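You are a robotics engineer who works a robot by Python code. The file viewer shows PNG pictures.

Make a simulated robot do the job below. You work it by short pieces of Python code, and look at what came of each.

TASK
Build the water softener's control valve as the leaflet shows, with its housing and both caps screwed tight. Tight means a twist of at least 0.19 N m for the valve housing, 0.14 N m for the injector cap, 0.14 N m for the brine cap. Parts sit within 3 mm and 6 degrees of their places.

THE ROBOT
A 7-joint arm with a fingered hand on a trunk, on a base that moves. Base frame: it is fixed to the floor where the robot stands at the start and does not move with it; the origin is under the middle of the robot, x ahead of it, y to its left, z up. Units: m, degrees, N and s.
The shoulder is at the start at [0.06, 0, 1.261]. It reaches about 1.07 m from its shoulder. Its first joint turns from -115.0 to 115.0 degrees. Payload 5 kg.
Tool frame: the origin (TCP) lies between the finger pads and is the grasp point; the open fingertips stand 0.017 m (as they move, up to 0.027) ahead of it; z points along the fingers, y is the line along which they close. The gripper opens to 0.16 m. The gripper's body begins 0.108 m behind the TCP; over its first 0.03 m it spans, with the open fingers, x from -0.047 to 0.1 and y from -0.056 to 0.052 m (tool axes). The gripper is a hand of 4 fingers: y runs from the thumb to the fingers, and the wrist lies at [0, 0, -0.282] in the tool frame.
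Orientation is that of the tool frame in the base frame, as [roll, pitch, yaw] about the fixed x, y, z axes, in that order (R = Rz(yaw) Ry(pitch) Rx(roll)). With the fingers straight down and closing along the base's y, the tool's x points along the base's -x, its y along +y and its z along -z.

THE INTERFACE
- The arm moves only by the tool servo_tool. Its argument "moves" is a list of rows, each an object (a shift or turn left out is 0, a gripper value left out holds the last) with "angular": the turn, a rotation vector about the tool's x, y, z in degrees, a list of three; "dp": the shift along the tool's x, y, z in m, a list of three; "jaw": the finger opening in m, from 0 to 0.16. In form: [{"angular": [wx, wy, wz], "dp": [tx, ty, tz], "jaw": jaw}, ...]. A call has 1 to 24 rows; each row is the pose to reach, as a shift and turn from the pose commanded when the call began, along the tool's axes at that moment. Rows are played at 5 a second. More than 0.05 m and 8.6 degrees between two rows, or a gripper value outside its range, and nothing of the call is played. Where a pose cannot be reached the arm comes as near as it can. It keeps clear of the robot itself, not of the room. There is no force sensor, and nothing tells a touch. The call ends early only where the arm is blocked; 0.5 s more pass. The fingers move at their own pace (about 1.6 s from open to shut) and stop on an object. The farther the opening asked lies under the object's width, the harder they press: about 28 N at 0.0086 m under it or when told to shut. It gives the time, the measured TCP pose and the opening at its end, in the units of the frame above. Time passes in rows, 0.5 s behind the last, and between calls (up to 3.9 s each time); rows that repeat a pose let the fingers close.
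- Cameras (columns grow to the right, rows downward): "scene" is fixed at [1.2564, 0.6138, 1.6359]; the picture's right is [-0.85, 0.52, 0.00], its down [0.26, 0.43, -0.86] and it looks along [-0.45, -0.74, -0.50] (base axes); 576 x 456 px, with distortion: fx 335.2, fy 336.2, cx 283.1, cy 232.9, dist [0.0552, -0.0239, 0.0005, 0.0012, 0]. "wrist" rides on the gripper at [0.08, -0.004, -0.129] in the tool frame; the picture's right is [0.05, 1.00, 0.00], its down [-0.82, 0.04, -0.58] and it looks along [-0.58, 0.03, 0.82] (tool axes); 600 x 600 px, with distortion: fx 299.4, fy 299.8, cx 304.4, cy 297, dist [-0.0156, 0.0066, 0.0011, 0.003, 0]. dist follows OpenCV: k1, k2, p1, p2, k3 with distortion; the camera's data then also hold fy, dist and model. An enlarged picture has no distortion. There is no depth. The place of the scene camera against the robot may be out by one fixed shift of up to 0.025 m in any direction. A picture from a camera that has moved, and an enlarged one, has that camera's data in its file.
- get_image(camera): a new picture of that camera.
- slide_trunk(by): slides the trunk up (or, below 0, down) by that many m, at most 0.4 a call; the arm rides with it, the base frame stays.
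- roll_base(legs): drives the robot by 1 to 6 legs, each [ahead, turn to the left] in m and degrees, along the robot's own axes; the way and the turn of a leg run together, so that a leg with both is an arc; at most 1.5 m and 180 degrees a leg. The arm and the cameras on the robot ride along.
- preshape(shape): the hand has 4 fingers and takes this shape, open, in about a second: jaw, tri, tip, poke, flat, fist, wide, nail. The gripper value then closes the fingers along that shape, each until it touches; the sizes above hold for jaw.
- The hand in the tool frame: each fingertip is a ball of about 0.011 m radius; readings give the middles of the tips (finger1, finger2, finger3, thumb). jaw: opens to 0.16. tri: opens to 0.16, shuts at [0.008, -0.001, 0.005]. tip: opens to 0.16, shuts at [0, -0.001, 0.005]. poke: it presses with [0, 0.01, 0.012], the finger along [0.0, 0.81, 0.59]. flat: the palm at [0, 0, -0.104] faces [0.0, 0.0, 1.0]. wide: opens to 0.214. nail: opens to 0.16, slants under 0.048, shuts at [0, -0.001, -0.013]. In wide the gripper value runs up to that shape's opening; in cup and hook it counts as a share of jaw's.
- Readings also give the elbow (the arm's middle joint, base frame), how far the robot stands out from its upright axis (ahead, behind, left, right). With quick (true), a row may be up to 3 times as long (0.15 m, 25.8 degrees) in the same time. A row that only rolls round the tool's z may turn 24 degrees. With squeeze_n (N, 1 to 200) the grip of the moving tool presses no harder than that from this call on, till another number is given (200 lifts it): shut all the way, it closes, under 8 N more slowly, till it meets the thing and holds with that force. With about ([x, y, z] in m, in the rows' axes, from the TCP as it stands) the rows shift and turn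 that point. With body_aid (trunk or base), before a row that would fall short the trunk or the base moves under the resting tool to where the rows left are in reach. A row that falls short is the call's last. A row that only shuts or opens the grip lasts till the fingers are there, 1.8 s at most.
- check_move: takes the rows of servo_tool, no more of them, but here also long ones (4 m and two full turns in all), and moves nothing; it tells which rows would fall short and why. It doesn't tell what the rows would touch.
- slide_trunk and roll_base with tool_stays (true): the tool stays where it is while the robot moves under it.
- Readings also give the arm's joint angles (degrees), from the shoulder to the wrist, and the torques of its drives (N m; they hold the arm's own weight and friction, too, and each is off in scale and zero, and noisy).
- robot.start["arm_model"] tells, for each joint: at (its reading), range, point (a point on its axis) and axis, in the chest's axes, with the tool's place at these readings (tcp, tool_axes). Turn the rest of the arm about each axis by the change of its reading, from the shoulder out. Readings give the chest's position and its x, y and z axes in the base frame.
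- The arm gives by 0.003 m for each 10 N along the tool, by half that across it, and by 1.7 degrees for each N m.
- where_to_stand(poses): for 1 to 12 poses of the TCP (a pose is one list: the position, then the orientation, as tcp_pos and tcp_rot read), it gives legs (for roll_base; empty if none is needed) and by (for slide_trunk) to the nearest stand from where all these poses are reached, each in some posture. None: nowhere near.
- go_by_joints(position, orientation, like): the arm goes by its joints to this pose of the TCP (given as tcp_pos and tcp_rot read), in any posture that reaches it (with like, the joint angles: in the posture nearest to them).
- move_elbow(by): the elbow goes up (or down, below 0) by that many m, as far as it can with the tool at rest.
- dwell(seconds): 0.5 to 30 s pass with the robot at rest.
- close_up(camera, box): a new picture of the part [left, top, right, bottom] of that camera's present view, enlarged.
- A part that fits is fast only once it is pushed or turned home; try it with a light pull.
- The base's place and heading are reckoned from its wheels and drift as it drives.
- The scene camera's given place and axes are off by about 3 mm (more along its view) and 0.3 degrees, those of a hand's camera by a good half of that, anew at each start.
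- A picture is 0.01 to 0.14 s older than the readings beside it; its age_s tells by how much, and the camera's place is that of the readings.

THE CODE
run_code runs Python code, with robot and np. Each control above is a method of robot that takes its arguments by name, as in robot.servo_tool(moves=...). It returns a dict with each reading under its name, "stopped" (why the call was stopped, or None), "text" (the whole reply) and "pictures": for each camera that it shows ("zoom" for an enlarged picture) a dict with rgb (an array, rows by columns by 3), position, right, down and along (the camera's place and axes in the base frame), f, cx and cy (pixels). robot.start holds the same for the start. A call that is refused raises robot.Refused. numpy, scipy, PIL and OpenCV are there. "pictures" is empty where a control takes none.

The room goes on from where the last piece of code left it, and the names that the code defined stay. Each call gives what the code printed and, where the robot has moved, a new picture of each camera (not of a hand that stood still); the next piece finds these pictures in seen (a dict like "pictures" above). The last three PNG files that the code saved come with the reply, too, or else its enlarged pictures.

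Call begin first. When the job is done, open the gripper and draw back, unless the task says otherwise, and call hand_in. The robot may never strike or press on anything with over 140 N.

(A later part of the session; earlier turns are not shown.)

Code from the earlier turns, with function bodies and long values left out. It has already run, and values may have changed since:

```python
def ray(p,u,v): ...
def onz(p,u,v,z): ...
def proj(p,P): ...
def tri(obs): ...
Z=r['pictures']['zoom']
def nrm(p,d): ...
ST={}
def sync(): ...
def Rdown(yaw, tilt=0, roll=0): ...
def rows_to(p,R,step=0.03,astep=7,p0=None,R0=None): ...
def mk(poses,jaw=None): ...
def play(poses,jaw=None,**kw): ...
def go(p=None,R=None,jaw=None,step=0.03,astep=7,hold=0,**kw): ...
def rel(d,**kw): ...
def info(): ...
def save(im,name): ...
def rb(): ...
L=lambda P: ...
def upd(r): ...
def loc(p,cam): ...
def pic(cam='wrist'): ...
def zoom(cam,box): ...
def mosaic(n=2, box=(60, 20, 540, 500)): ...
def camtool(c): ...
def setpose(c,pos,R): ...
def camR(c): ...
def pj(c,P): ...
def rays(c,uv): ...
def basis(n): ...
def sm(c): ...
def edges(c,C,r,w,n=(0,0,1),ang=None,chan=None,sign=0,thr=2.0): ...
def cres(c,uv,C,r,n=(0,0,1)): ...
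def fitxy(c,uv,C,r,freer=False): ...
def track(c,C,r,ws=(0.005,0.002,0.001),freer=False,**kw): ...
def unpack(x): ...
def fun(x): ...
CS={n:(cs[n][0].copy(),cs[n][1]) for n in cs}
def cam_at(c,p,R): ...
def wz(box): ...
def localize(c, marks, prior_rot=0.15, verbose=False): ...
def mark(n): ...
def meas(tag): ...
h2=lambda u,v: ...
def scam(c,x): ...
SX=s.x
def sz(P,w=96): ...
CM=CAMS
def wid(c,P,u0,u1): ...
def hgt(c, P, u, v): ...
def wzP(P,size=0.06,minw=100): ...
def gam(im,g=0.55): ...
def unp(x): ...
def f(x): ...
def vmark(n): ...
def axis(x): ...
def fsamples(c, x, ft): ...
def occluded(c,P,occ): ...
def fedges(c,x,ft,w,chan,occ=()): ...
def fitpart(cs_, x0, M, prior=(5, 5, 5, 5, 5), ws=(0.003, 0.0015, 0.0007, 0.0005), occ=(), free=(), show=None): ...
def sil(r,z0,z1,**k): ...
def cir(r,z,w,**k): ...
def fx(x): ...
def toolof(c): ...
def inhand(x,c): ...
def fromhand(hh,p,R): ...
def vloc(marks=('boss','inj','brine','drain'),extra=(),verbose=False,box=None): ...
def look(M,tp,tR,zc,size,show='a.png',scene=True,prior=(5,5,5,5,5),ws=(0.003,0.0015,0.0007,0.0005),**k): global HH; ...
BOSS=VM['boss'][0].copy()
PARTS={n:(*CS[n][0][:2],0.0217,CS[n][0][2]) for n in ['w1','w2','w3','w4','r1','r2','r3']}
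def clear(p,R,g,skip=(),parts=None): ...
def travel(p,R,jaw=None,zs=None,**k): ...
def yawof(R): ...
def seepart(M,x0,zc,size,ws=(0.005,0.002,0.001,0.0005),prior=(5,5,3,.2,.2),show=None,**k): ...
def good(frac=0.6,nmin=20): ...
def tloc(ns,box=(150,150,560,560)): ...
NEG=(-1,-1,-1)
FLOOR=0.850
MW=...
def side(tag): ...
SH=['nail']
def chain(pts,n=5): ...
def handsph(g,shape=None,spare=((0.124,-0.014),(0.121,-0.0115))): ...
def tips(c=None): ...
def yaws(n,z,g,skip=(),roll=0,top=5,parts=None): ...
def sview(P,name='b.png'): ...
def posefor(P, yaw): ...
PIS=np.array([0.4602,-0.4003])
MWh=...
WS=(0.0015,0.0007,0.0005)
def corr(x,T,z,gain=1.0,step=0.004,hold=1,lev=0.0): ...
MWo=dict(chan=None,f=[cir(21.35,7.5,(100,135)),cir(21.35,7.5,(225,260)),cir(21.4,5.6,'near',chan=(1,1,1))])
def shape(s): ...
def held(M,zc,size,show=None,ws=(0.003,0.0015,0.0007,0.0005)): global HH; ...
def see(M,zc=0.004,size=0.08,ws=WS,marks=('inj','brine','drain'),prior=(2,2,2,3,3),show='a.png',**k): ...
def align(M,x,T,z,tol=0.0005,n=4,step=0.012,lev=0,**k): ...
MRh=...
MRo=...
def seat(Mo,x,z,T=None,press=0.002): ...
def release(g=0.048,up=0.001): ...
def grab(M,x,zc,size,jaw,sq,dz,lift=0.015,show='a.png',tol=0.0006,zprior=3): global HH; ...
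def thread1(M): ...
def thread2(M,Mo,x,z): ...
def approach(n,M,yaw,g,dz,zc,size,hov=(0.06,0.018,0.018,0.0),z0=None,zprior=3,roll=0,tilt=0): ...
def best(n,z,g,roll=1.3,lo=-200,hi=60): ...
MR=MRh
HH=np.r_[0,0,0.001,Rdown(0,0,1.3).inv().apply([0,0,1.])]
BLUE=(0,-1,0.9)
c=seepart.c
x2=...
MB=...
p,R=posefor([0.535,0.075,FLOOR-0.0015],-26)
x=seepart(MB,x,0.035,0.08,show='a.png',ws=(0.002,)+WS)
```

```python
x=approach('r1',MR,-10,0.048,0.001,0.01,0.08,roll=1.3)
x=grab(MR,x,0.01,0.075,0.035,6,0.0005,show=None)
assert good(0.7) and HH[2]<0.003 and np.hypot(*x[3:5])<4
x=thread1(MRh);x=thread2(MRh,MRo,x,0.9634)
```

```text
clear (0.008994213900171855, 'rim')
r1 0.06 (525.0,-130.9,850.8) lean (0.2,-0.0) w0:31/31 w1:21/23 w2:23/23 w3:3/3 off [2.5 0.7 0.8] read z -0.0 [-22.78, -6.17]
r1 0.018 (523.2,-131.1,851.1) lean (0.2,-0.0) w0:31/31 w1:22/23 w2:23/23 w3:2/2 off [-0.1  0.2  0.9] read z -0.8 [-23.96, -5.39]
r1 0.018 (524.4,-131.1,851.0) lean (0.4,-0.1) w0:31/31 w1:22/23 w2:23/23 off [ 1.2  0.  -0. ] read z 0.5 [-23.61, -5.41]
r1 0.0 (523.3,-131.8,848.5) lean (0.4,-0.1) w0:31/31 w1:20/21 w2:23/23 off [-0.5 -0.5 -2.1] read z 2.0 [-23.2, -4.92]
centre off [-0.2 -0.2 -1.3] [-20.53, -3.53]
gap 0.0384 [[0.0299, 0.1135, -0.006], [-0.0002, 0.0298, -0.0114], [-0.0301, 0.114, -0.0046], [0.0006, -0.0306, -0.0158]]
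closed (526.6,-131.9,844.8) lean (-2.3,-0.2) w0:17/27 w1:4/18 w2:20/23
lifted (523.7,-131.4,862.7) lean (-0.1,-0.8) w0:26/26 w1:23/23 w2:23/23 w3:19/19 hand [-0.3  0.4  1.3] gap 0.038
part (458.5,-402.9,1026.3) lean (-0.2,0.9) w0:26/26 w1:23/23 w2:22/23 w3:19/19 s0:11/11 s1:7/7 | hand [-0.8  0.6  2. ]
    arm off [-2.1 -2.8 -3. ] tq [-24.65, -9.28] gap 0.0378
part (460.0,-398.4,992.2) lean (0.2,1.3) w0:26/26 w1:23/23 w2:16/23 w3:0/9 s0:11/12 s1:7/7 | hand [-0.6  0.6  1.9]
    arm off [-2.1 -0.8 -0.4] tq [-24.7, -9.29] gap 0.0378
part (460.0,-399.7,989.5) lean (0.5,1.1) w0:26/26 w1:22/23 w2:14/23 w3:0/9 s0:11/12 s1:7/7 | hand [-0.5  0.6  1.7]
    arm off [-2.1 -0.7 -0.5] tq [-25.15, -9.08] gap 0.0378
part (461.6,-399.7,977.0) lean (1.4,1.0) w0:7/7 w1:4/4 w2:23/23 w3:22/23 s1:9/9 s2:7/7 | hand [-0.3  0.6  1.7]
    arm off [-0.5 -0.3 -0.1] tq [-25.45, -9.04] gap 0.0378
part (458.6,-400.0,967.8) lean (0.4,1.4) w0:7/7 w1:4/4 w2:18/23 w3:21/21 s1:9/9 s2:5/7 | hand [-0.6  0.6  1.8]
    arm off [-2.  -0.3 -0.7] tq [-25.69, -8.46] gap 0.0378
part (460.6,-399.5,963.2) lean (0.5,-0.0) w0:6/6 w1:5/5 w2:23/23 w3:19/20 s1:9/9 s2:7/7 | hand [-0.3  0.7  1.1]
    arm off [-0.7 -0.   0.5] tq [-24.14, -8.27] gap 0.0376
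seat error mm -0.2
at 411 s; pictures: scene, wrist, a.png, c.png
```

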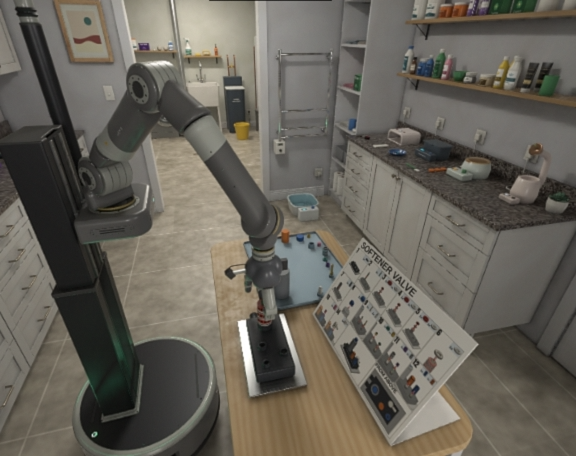

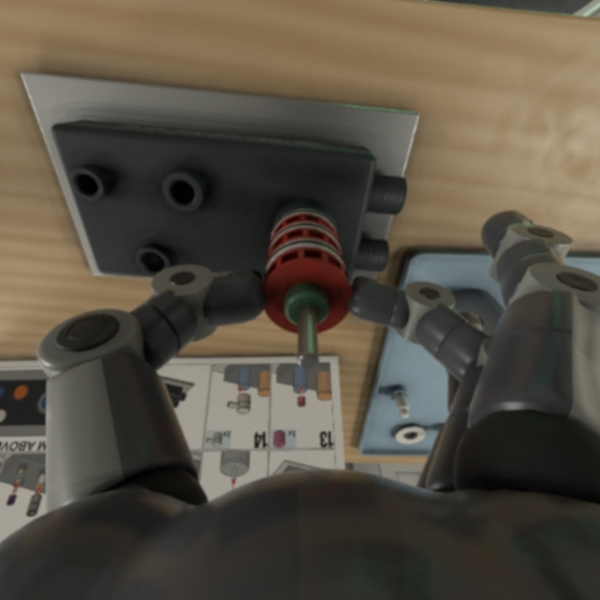

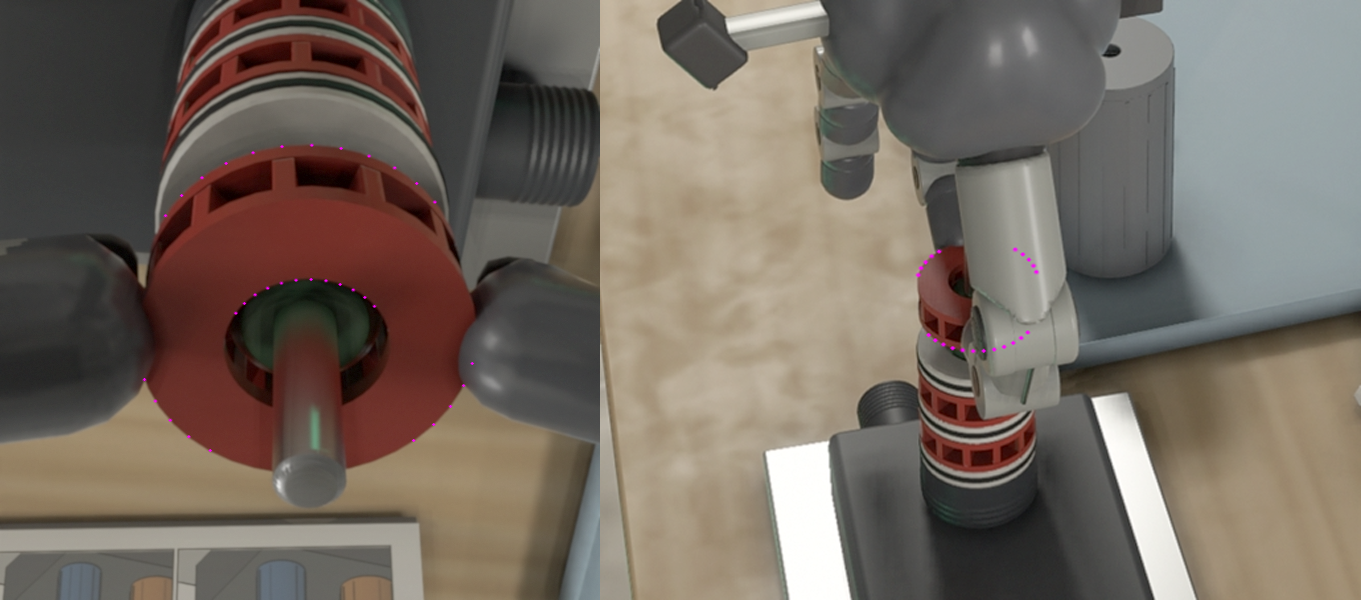

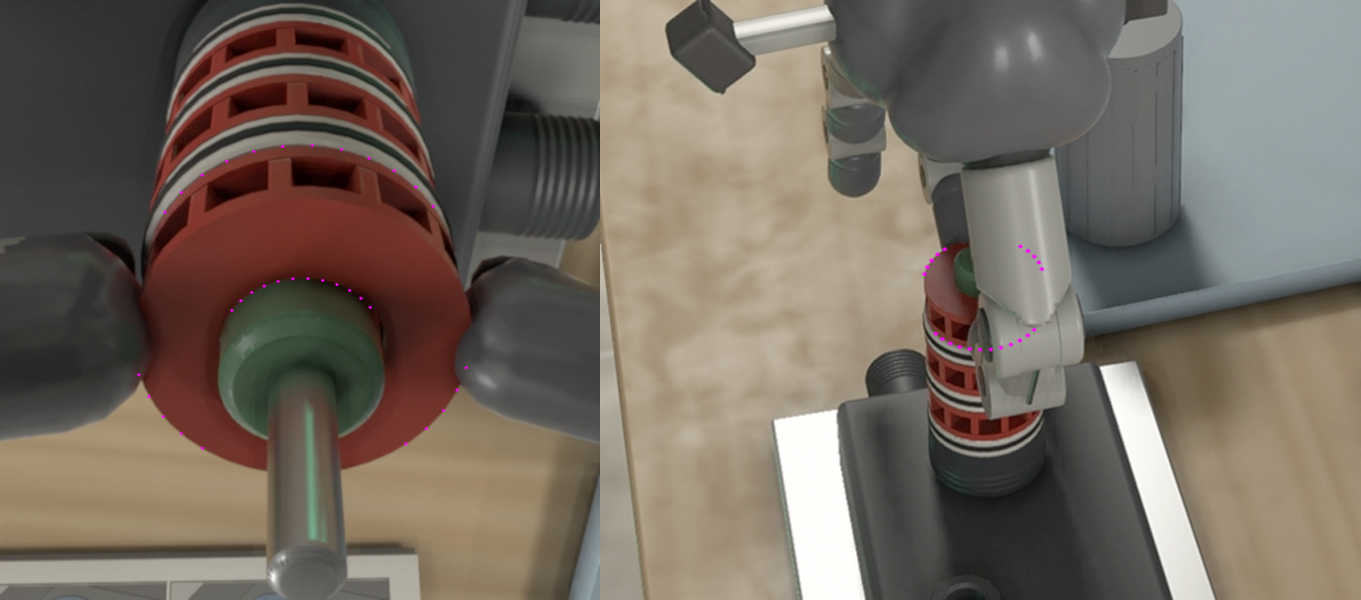

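```python
release();del PARTS['r1']
shape('tip');yaws('w4',FLOOR+0.021,0.05)
SH[0]='nail'
for T in [(0.74,-0.222),(0.72,-0.21),(0.70,-0.19)]:
    PP=dict(PARTS);PP['w4']=(*T,0.0217,0.858);old=PARTS['w4'];PARTS['w4']=PP['w4'];print(T,end=' ');yaws('w4',FLOOR+0.0012,0.048,roll=1.3);PARTS['w4']=old
SH[0]='tip'
for y_ in (-36,-44,-52,-60,-120):
  print(y_,[ (round(a*1e3,1),b) for a,b in [clear(np.r_[np.array(PARTS['w4'][:2])*(1-s)+s*np.array([0.72,-0.215]),FLOOR+0.021],Rdown(y_),0.045,('w4',)) for s in np.linspace(0,1,5)]])
```

```text
w4 -30:14.2(brass) -42:12.6(rim) 54:9.3(leaflet) -122:7.6(rim) -244:4.3(leaflet)
(0.74, -0.222) w4 54:23.2(elbow) -88:11.1(rim) -130:7.0(rim) -256:5.8(throat) -10:-2.7(brass)
(0.72, -0.21) w4 28:23.2(rim) 62:12.6(elbow) -142:2.2(rim) -114:0.9(rim) -180:-0.2(leaflet)
(0.7, -0.19) w4 24:19.8(house) -42:4.2(teal) -126:3.0(rim) -56:0.1(rim) -28:0.1(teal)
-36 [(11.2, 'rim'), (2.8, 'brass'), (-11.9, 'brass'), (-13.5, 'brass'), (-4.2, 'throat')]
-44 [(13.0, 'rim'), (8.0, 'brass'), (-6.2, 'brass'), (-13.5, 'brass'), (-10.0, 'brass')]
-52 [(10.1, 'rim'), (12.6, 'brass'), (-0.9, 'brass'), (-12.9, 'brass'), (-14.2, 'brass')]
-60 [(7.9, 'rim'), (14.0, 'throat'), (4.3, 'brass'), (-8.0, 'brass'), (-14.2, 'brass')]
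-120 [(8.6, 'rim'), (16.6, 'leaflet'), (14.5, 'rim'), (11.8, 'rim'), (11.0, 'rim')]
at 416 s; pictures: scene, wrist
```

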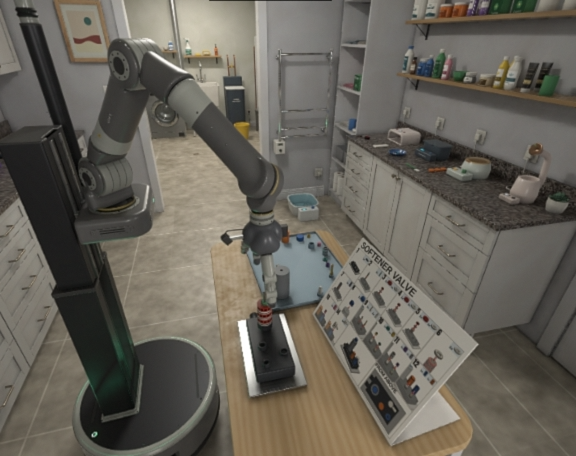

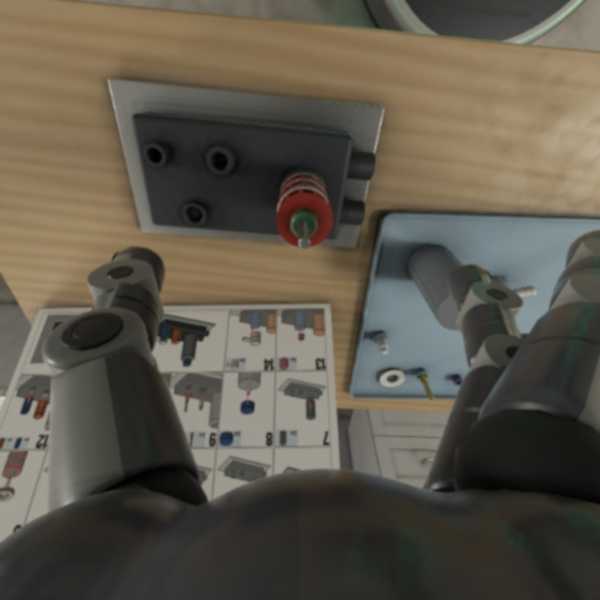

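```python
for s in np.linspace(0,1,4): print(clear(np.r_[np.array(PARTS['w4'][:2])*(1-s)+s*np.array([0.738,-0.226]),FLOOR+0.021],Rdown(54),0.05,('w4',)))
print(robot.check_move(moves=mk([(np.array([0.54,-0.2,1.07]),Rdown(25)),(np.r_[PARTS['w4'][:2],1.07],Rdown(54)),(np.r_[PARTS['w4'][:2],0.87],Rdown(54))]))['text'])
```

```text
(0.009346200539954195, 'leaflet')
(0.015448848609668862, 'leaflet')
(0.02324566759590223, 'leaflet')
(0.024417824217716665, 'elbow')
would fall short: row 2, 3 (row 2: joint 7 at its end (1 is at the shoulder); short by 0.013 m and 2.0 degrees; another posture of the arm reaches the last pose; with body_aid the robot looks for a place from which the rows are in reach)
fingertips at the last pose, as now bent (base frame): [[0.601, -0.192, 0.885], [0.556, -0.185, 0.864], [0.553, -0.229, 0.883], [0.439, -0.046, 0.865]]
at 416 s; pictures: scene, wrist
```

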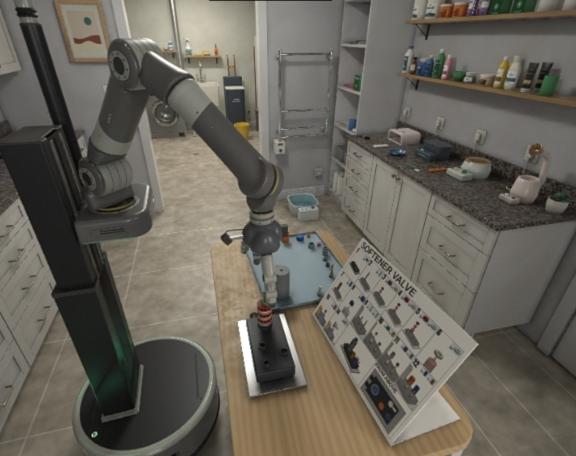

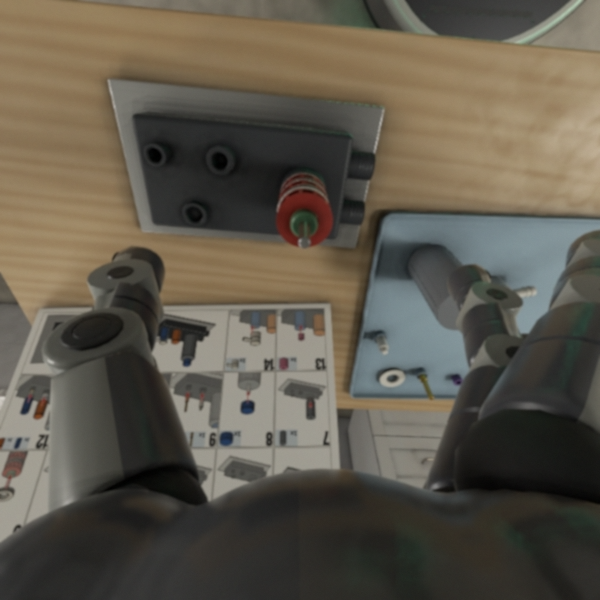

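```python
TG=np.array([0.722,-0.218])
for y_ in (30,36,40,44,48):
    print(y_,[(round(a*1e3,1),b) for a,b in [clear(np.r_[np.array(PARTS['w4'][:2])*(1-s)+s*TG,FLOOR+0.021],Rdown(y_),0.05,('w4',)) for s in np.linspace(0,1,5)]],
      robot.check_move(moves=mk([(np.array([0.54,-0.2,1.04]),Rdown(20)),(np.r_[PARTS['w4'][:2],1.02],Rdown(y_)),(np.r_[PARTS['w4'][:2],0.87],Rdown(y_))]))['text'][:60])
SH[0]='nail';old=PARTS['w4'];PARTS['w4']=(*TG,0.0217,0.858);yaws('w4',FLOOR+0.0012,0.048,roll=1.3);PARTS['w4']=old;SH[0]='tip'
```

```text
30 [(-9.3, 'brass'), (2.0, 'brass'), (13.7, 'brass'), (26.7, 'brass'), (21.3, 'elbow')] every row is in reach
fingertips at the last pose, as now be
36 [(-4.2, 'brass'), (6.0, 'brass'), (17.2, 'brass'), (24.6, 'elbow'), (10.7, 'elbow')] every row is in reach
fingertips at the last pose, as now be
40 [(-1.0, 'brass'), (8.5, 'brass'), (19.5, 'brass'), (19.8, 'elbow'), (5.5, 'elbow')] every row is in reach
fingertips at the last pose, as now be
44 [(2.1, 'brass'), (11.0, 'brass'), (21.8, 'brass'), (16.9, 'elbow'), (2.6, 'elbow')] every row is in reach
fingertips at the last pose, as now be
48 [(5.3, 'brass'), (13.4, 'brass'), (24.0, 'brass'), (16.4, 'elbow'), (2.9, 'elbow')] every row is in reach
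fingertips at the last pose, as now be
w4 32:17.5(rim) 60:16.4(elbow) -88:0.7(rim) -140:-1.5(rim) -124:-1.6(rim)
at 416 s; pictures: scene, wrist
```

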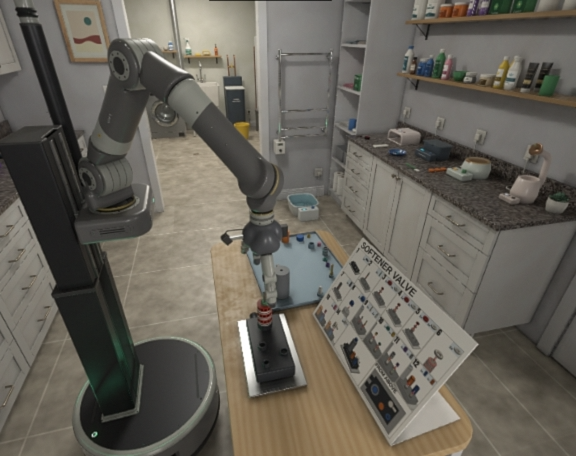

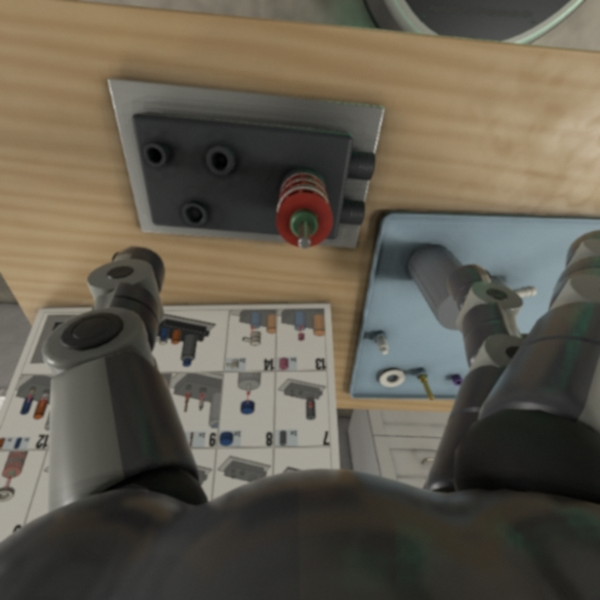

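```python
o,d1=ray(CM[4],676,684);_,d2=ray(CM[4],703,1062);nn=np.cross(d1,d2)
Zs=scam(Z,SX);o2,d=ray(Zs,215,17);top=o2+d*((o-o2)@nn)/(d@nn);o2,d=ray(Zs,108,180);bot=o2+d*((o-o2)@nn)/(d@nn);print(top,bot)
assert top[1]<-0.345 and bot[1]<-0.345
go(jaw=0.052);go((0.56,-0.2,1.07),Rdown(20),step=0.04);go((0.68,-0.18,1.02),Rdown(40))
SAFE=1.0
x=approach('w4',MW,48,0.052,0.0212,0.005,0.085);info()
SAFE=1.07
sview(x[:3]+[0,0,0.02])
```

```text
[ 0.78377426 -0.34381772  1.10698451] [ 0.62998931 -0.35258041  0.83978796]
Traceback (most recent call last):
  File "code73", line 4, in <module>
    assert top[1]<-0.345 and bot[1]<-0.345
           ^^^^^^^^^^^^^^^^^^^^^^^^^^^^^^^
AssertionError
at 416 s; pictures: none, as the robot has not moved
```

```python
go(jaw=0.052);go((0.56,-0.2,1.07),Rdown(20),step=0.04);go((0.68,-0.18,1.02),Rdown(40))
SAFE=1.0
try: x=approach('w4',MW,48,0.052,0.0212,0.005,0.085);info()
finally: SAFE=1.07
sview(x[:3]+[0,0,0.02])
```

```text
clear (0.005422148748581261, 'brass')
w4 0.06 (775.6,-233.5,851.3) lean (0.1,0.1) w0:31/31 w1:29/29 w2:25/25 w3:21/21 off [-1.9 -0.   1.3] read z -0.1 [-33.55, -10.23]
w4 0.018 (777.2,-233.0,853.3) lean (0.0,0.1) w0:27/31 w1:29/29 w2:25/25 w3:21/21 off [0.3 0.5 2.9] read z -0.2 [-33.81, -9.84]
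w4 0.018 (777.3,-233.2,852.9) lean (0.1,0.1) w0:30/31 w1:29/29 w2:25/25 w3:21/21 off [ 0.1 -0.2 -0.1] read z -0.4 [-33.84, -10.36]
w4 0.0 (776.1,-233.5,850.5) lean (0.1,0.1) w0:26/31 w1:29/29 w2:25/25 w3:21/21 off [-1.3 -0.2 -1.5] read z 1.5 [-33.94, -9.94]
t 427.0 p [ 0.77878877 -0.23262518  0.8747    ] err mm [1.4 0.7 1.5] rot err [ 0.22 -0.06  0.  ] gap 0.0525 q [25.6, 80.3, 23.3, 38.1, -46.9, 76.4, -169.5]
at 427 s; pictures: scene, wrist, a.png, b.png
```

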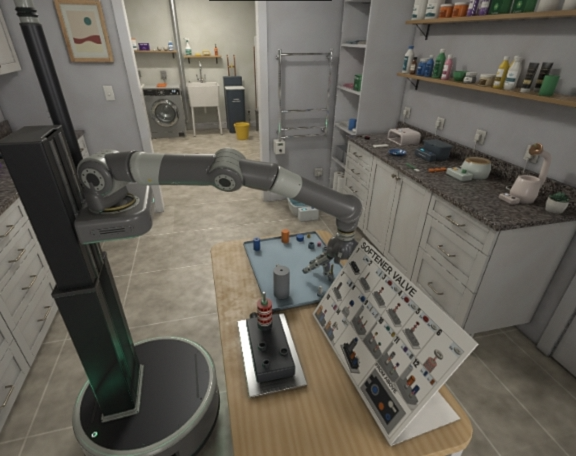

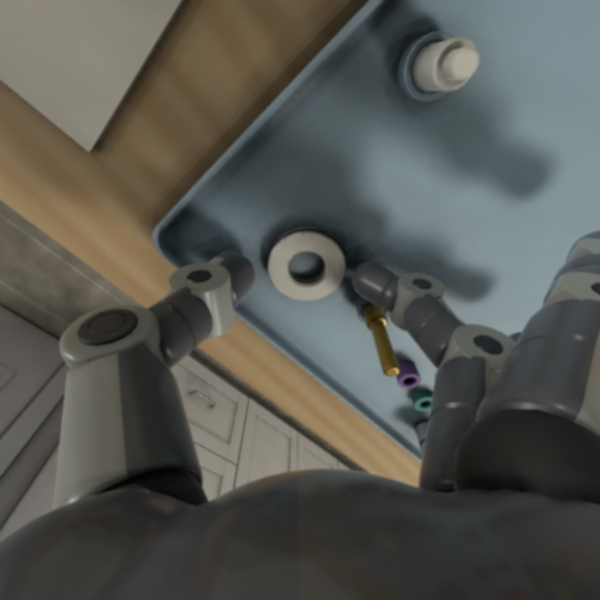

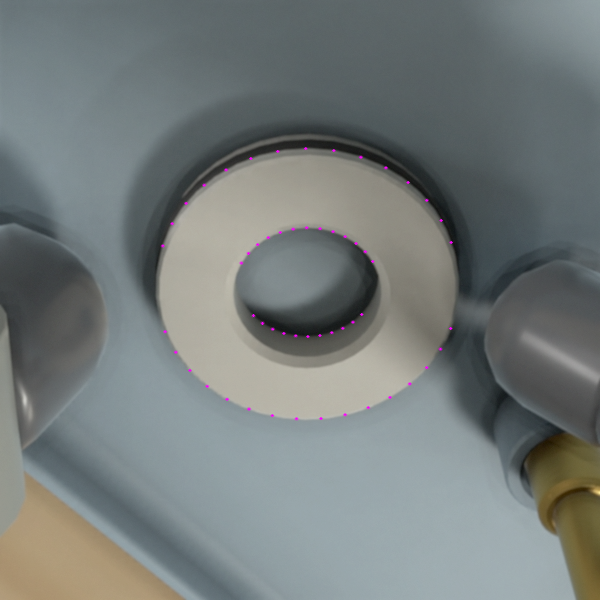

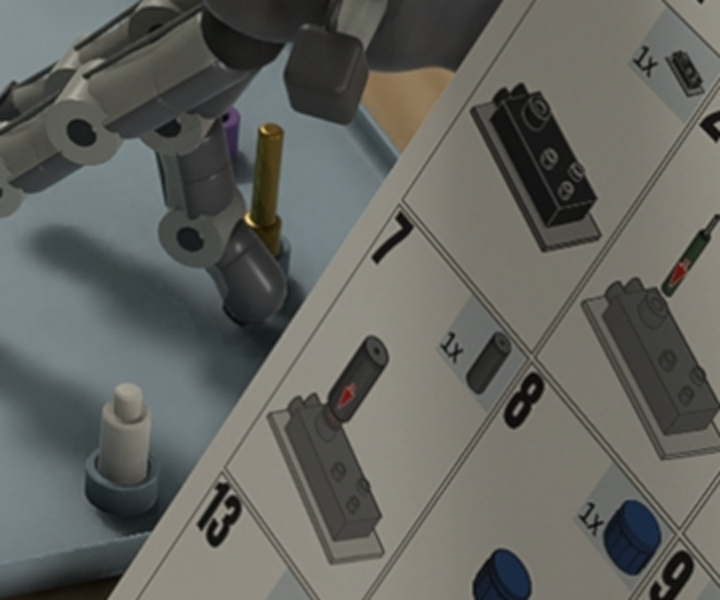

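```python
rel((-0.0013,-0.0002,-0.001));x=seepart(MW,x,0.005,0.085,ws=(0.003,)+WS);print(((x[:3]-ST['cp'])*1e3).round(1))
r=go(jaw=0.033,hold=2,squeeze_n=2);print(r['finger_gap'],r['fingertips'])
x=seepart(MW,x,0.005,0.085,ws=(0.003,)+WS);print(((x[:3]-ST['cp'])*1e3).round(1),fitpart.q)
rel((-0.02,0.005,0),step=0.005);x[:3]+=(-0.02,0.005,0)
x=seepart(MW,x,0.005,0.085,show='a.png');print(((x[:3]-ST['cp'])*1e3).round(1),fitpart.q,ST['r']['finger_gap'],ST['r']['fingertips'])
```

```text
[  0.2   0.4 -21.3]
0.0347 [[0.0303, 0.1158, -0.0076], [0.0007, 0.0281, 0.0063], [-0.0301, 0.1162, -0.0068], [-0.0004, -0.0299, 0.0037]]
[  0.7   0.3 -21.2] w0:22/23 w1:28/28 w2:25/25 w3:21/21
[  1.    0.1 -21.7] w0:22/22 w1:28/28 w2:25/25 w3:21/21 0.0345 [[0.0297, 0.1159, -0.0069], [0.0007, 0.0281, 0.0063], [-0.0307, 0.1166, -0.0082], [-0.0001, -0.0291, 0.0037]]
at 431 s; pictures: scene, wrist, a.png
```

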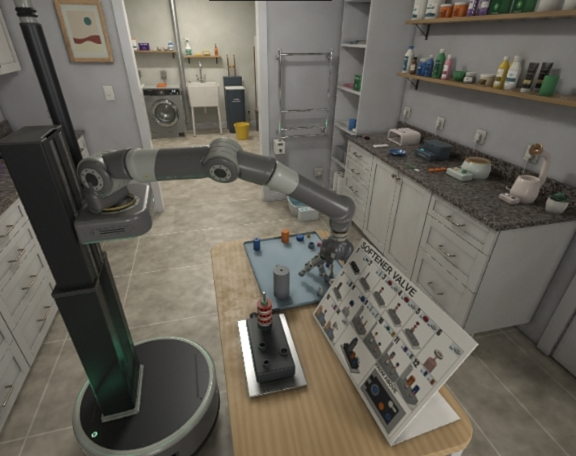

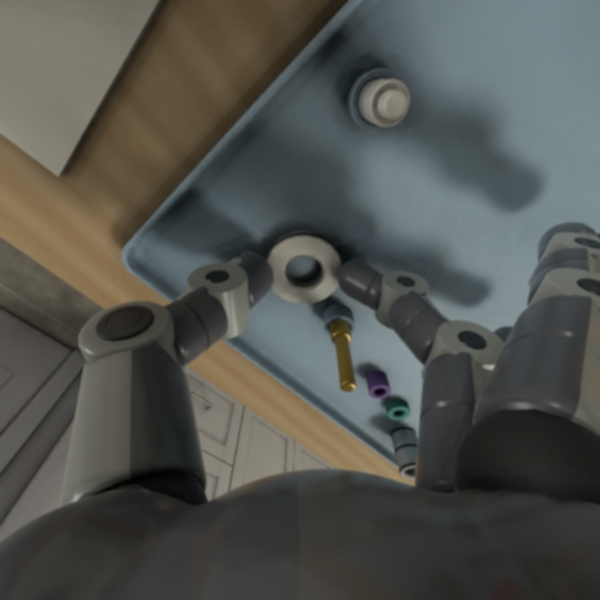

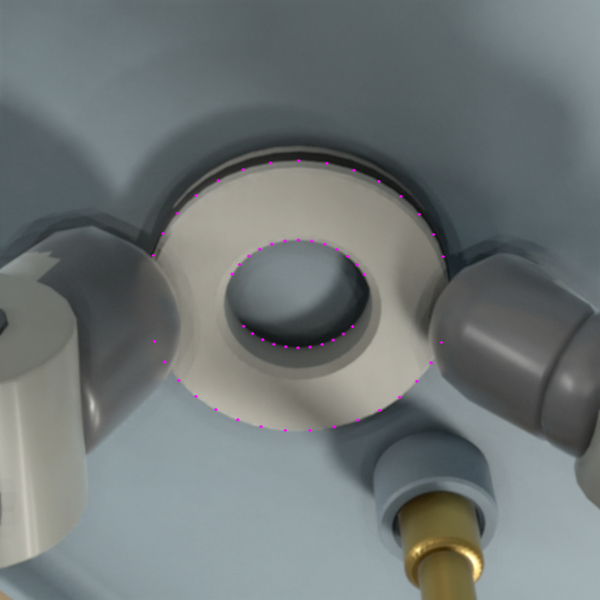

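```python
go(np.r_[0.724,-0.218,ST['cp'][2]],Rdown(34),step=0.005);x[:2]=(0.724,-0.218)
go(jaw=0.052,hold=1);x=seepart(MW,x,0.005,0.085);print(fx(x),fitpart.q);assert good(0.7)
PARTS['w4']=(*(x[:2]+(ST['p']-ST['cp'])[:2]*0.6),0.0217,0.858)
rel((0,0,0.03),step=0.01);go((0.68,-0.16,1.0),Rdown(20));shape('nail');go(jaw=0.048)
y_,d_=best('w4',FLOOR+0.0012,0.048,hi=42);assert d_>0.005
SAFE=1.0
try: x=approach('w4',MW,y_,0.048,0.001,0.005,0.085,roll=1.3)
finally: SAFE=1.07
x=grab(MW,x,0.005,0.075,0.031,8,0.0005)
```

```text
(725.1,-218.1,851.4) lean (0.1,0.1) w0:28/31 w1:29/29 w2:25/25 w3:21/21
yaw 22 12.3
clear (0.012213079187475436, 'rim')
w4 0.06 (723.8,-219.4,851.3) lean (0.1,0.1) w0:31/31 w1:29/29 w2:25/25 w3:21/21 off [-1.7 -0.7  1.3] read z 1.3 [-31.61, -9.44]
w4 0.018 (724.6,-218.9,852.6) lean (0.0,0.2) w0:31/31 w1:29/29 w2:25/25 w3:21/21 off [-0.4  0.   2.2] read z 0.3 [-32.18, -9.11]
w4 0.018 (725.1,-219.1,852.4) lean (0.1,0.3) w0:31/31 w1:29/29 w2:25/25 w3:21/21 off [ 0.4 -0.2  0.1] read z -0.2 [-31.45, -9.55]
w4 0.0 (724.8,-219.4,851.3) lean (0.0,0.3) w0:31/31 w1:29/29 w2:25/25 w3:21/21 off [-0.4 -0.4 -0.4] read z 0.9 [-29.78, -8.65]
centre off [-0.5  0.  -1. ] [-28.73, -7.3]
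gap 0.0358 [[0.0294, 0.1131, -0.0059], [0.0004, 0.0277, -0.0115], [-0.0297, 0.1134, -0.0057], [0.0001, -0.0314, -0.0138]]
closed (725.0,-220.1,850.3) lean (0.0,0.4) w0:23/23 w1:28/28 w2:25/25 w3:21/21
lifted (724.5,-219.8,861.9) lean (0.1,1.0) w0:16/16 w1:28/28 w2:25/25 w3:21/21 hand [ 0.5 -0.4  4.9] gap 0.0332
at 449 s; pictures: scene, wrist, a.png
```

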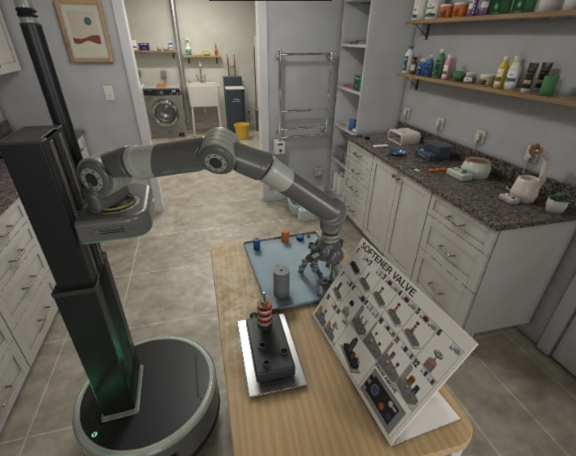

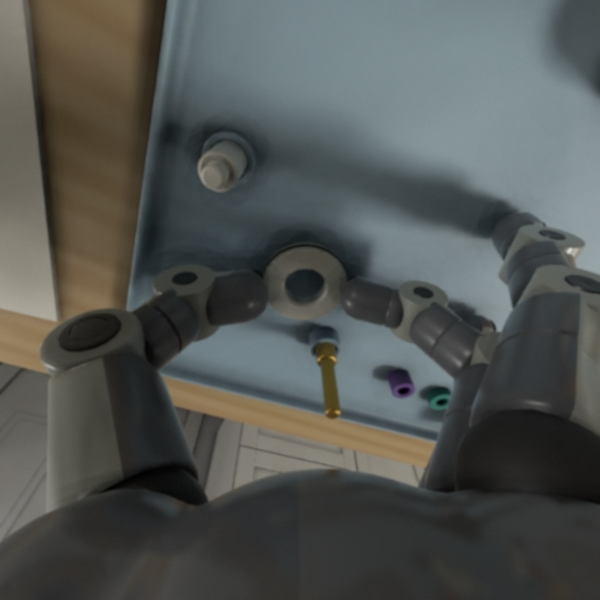

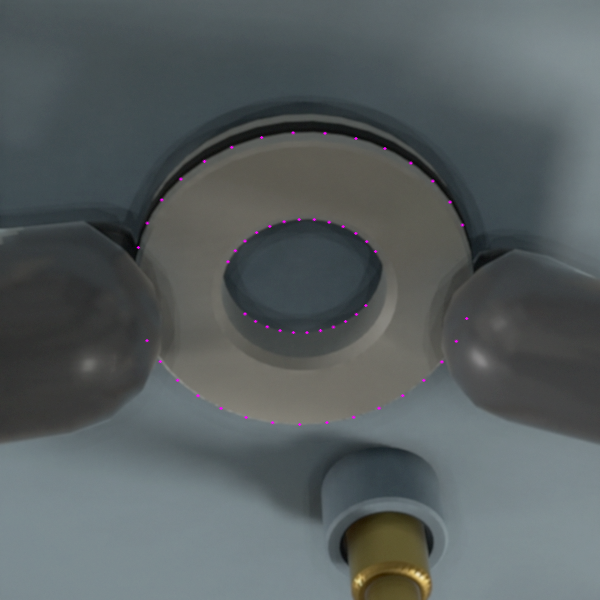

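```python
x=thread1(MWh)
assert good(0.5) and np.linalg.norm(x[:2]-PIS)<0.001
corr(x,PIS,0.980,step=0.003,gain=0.7);x=see(MWo,ws=(0.002,)+WS,show=None)
x=seat(MWo,x,0.9774)
if abs(x[2]-0.9774)<0.0012:
    release();del PARTS['w4'];go((0.42,-0.40,1.07),jaw=0.16,hold=1)
    tp,tR=vloc(('inj','brine','drain'));c=cam_at(wzP(BOSS+[0,0,0.05],0.14),tp,tR);s_=sz(BOSS+[0,0,0.05])
    MT=dict(chan=None,f=[sil(4,105,120),cir(4,124.8,'far')]);x=fitpart([c,s_],np.r_[BOSS[:2],0.8911,0,0],MT,prior=(.2,.2,2,3,3),ws=WS,show='a.png');print(fx(x),fitpart.q,'rod top',x[:3]+axis(x)*0.125)
```

```text
part (460.1,-401.4,1028.9) lean (-0.4,-0.1) w0:14/21 w1:28/28 w2:25/25 w3:21/21 s0:11/12 s1:10/10 | hand [-0.3 -0.2  6. ]
    arm off [-0.8 -1.4  0.1] tq [-24.3, -9.14] gap 0.0332
part (461.3,-397.3,988.2) lean (-0.1,-0.6) w0:17/21 w1:29/29 w2:25/25 w3:9/12 s0:11/11 s1:10/10 | hand [-0.3 -0.1  6.2]
    arm off [ 0.3  1.6 -1.1] tq [-24.04, -8.87] gap 0.0332
part (460.8,-400.8,989.5) lean (-0.2,-0.7) w0:16/21 w1:28/29 w2:25/25 w3:11/12 s0:10/11 s1:10/10 | hand [-0.2 -0.1  6. ]
    arm off [ 0.7  0.5 -1.3] tq [-25.17, -8.74] gap 0.0332
part (460.2,-400.2,989.7) lean (-0.0,-0.8) w0:19/21 w1:29/29 w2:25/25 w3:11/12 s0:9/11 s1:10/10 | hand [-0.1 -0.1  5.8]
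    arm off [ 0.8  0.7 -1.3] tq [-25.01, -8.71] gap 0.0332
part (459.3,-399.9,979.7) lean (-0.0,-0.5) w0:3/3 w1:0/1 w2:28/28 s1:8/8 s2:10/10 | hand [-0.2 -0.1  6.2]
    arm off [-0.2  1.  -1.3] tq [-24.94, -8.75] gap 0.0332
part (459.8,-400.2,977.3) lean (0.4,-0.4) w0:3/3 w1:1/1 w2:28/28 s1:8/8 s2:10/10 | hand [0.1 0.4 4.4]
    arm off [ 0.2  0.3 -1.2] tq [-22.85, -8.13] gap 0.0334
seat error mm -0.1
(459.8,-399.9,891.0) lean (0.3,0.2) w0:35/36 w1:30/31 s0:32/36 s1:19/31 rod top [ 0.46048883 -0.39944867  1.01596389]
at 465 s; pictures: scene, wrist, c.png, a.png
```

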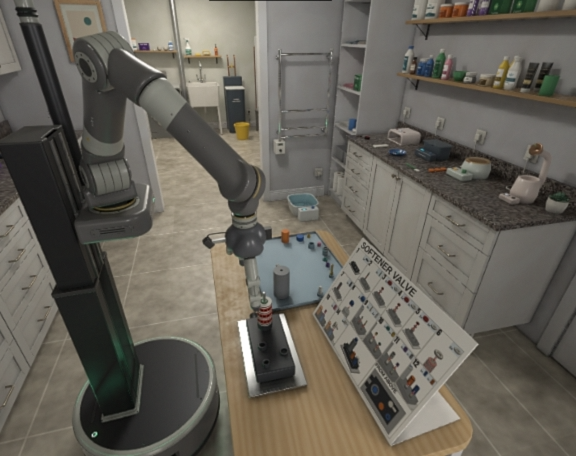

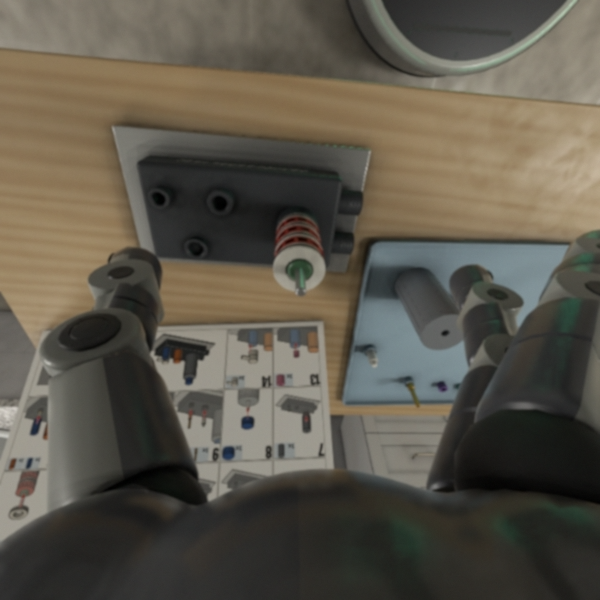

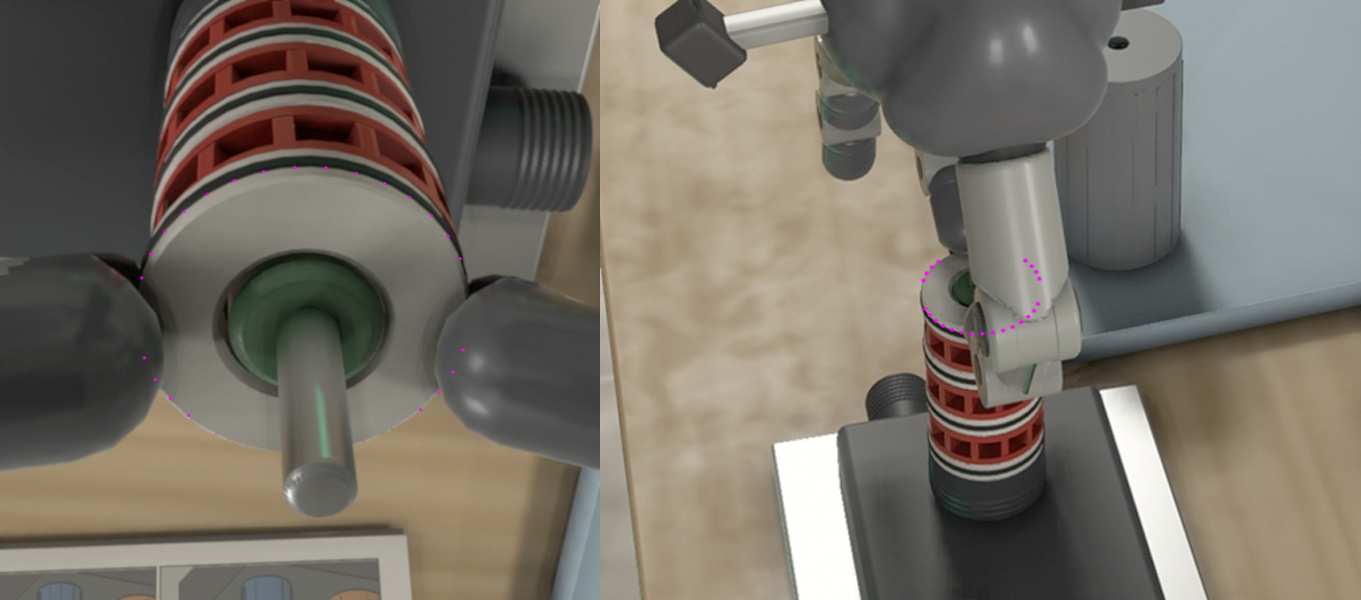

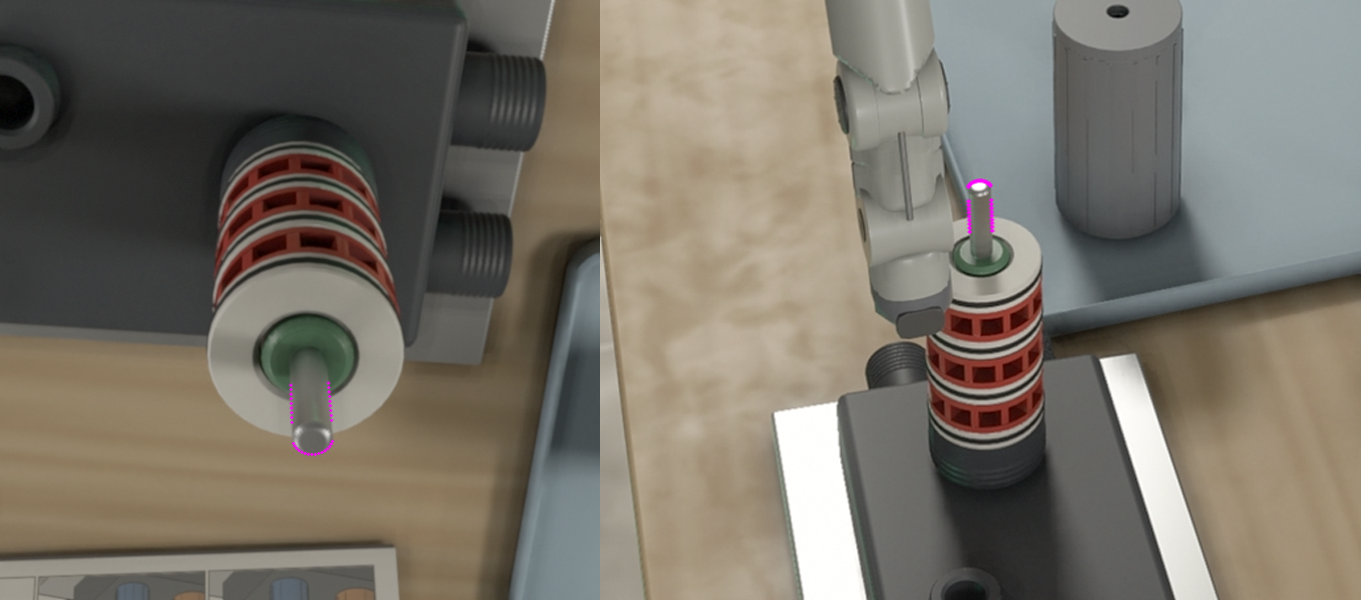

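```python
shape('tip')
MH=dict(chan=None,f=[cir(27.4,102.5,'far'),sil(27.8,10,88),cir(27.4,0.3,(-45,45)),cir(4.62,102.9,'all',chan=NEG,cam='wrist')])
x=approach('house',MH,0,0.072,0.094,0.07,0.13,hov=(0.06,0.025,0.0),zprior=1)
c=seepart.c;s_=sz(x[:3]+[0,0,0.05]);c=cam_at(c,ST['cp']+np.r_[CS['househole'][0][:2],0.850]-x[:3],ST['cR'])
x2=fitpart([c,s_],np.r_[CS['househole'][0][:2],0.850,0,0],MH,occ=tips(c),prior=(1,1,0.01,.01,.01),ws=WS,free=[(0,'r'),(1,'r'),(2,'r'),(0,'z'),(3,'z')],show='a.png');print(fx(x2),fitpart.q,fitpart.y[5:].round(2))
```

```text
clear (0.05092598285687306, 'elbow')
house 0.06 (559.4,-231.5,850.4) lean (-0.3,0.3) w0:31/31 w1:40/60 w2:8/19 w3:69/72 off [ 2.1 -1.4  0.4] read z -0.0 [-23.73, -8.48]
house 0.025 (557.9,-231.4,851.9) lean (-0.3,-0.2) w0:31/31 w1:48/60 w2:15/19 w3:63/72 off [-0.  -0.8  1.8] read z -1.3 [-24.36, -8.0]
house 0.0 (558.6,-230.5,851.1) lean (-0.3,-0.3) w0:31/31 w1:49/60 w2:15/19 w3:57/72 off [ 0.7  0.8 -0.6] read z -0.5 [-24.8, -7.61]
(556.9,-230.6,850.0) lean (-0.0,0.0) w0:31/31 w1:60/60 w2:15/19 w3:58/72 s0:15/16 s1:25/44 s2:16/19 [-0.04 -0.54 -0.21 -0.04 -0.26]
at 470 s; pictures: scene, wrist, a.png
```

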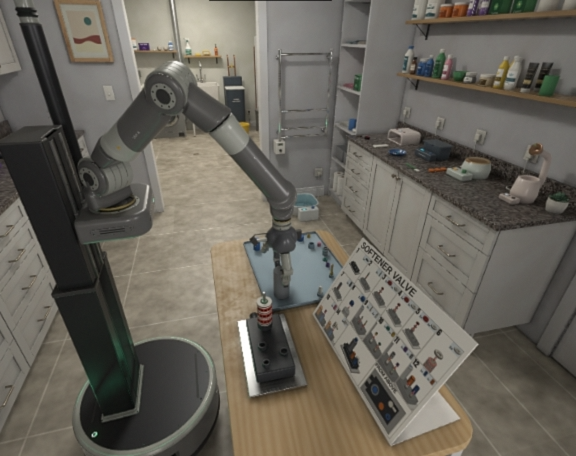

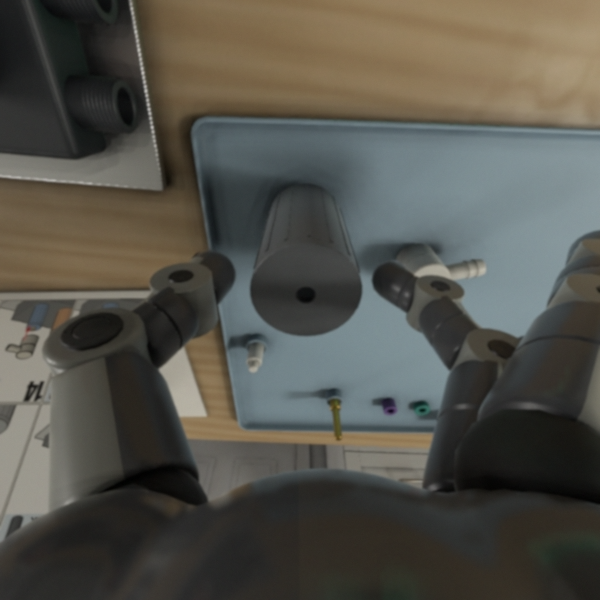

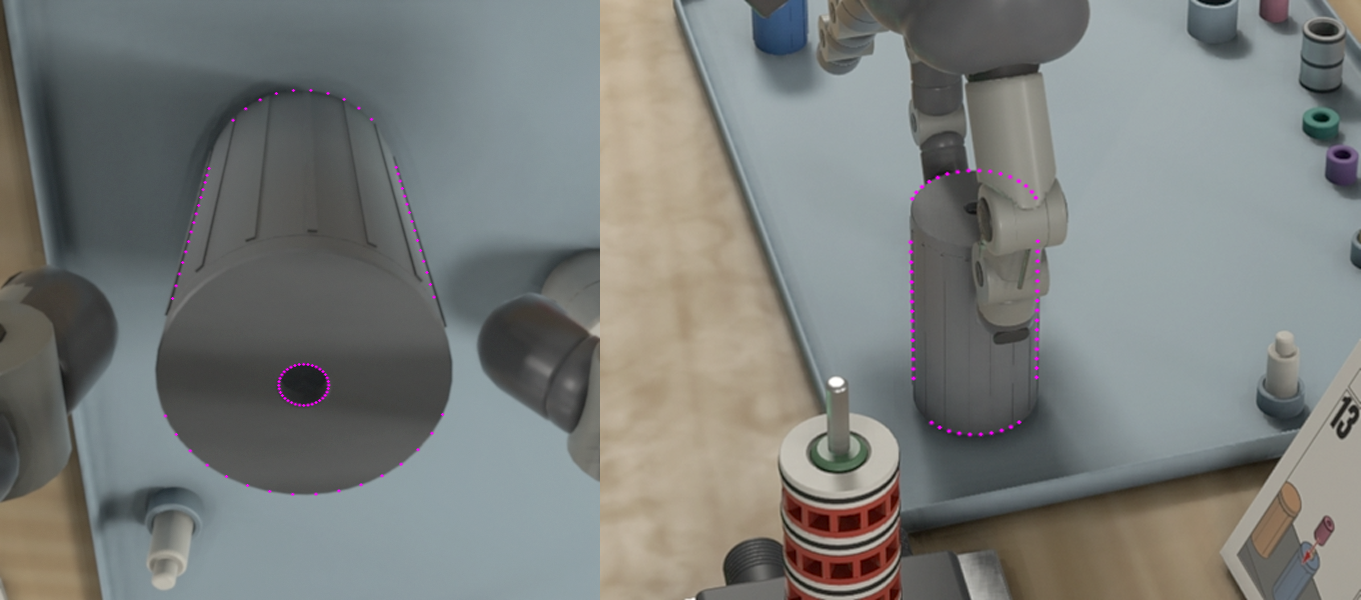

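```python
MH=dict(chan=None,f=[cir(27.35,102.5,'far'),sil(27.4,10,88),cir(27.25,0.3,(-45,45)),cir(4.62,102.7,'all',chan=NEG,cam='wrist')])
x=grab(MH,x,0.07,0.13,0.045,14,0.094,lift=0.02,show=None,zprior=1)
assert good(0.6)
rel((0,0,0.03));p,R=posefor(np.r_[PIS,1.03],0);travel(p,R,zs=1.14)
x=see(MH,zc=0.05,size=0.13,ws=(0.002,)+WS);info()
```

```text
centre off [ 0.6  0.1 -0.5] [-24.35, -7.68]
centre off [ 0.3 -0.5 -0.4] [-24.32, -7.92]
centre off [-1.  -0.1 -1. ] [-24.11, -8.12]
centre off [-0.7 -0.1 -0.6] [-24.91, -7.69]
gap 0.0504 [[0.03, 0.0978, 0.0026], [0.0001, 0.0341, 0.0063], [-0.0301, 0.0985, 0.0026], [0.0007, -0.0382, 0.0043]]
closed (558.0,-231.9,851.1) lean (0.0,0.1) w0:31/31 w1:58/58 w2:15/19 w3:49/72
lifted (557.5,-231.4,871.6) lean (0.1,-0.3) w0:31/31 w1:37/59 w2:13/19 w3:49/72 hand [ 1.  -0.4 93.5] gap 0.0504
part (461.1,-402.3,1029.1) lean (0.2,0.5) w0:8/31 w1:47/58 w2:15/19 w3:64/72 s0:9/13 s1:49/55 s2:14/19 | hand [ 0.  -1.  95.1]
    arm off [ 0.1 -1.2  0.7] tq [-23.33, -10.57] gap 0.0504
t 478.7 p [ 0.46017807 -0.40212805  1.1241    ] err mm [-0.9 -2.6  0.6] rot err [-0.04  0.25 -0.  ] gap 0.0504 q [59.3, 29.0, 19.0, 94.8, -29.7, 67.8, -145.3]
at 479 s; pictures: scene, wrist, a.png
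```

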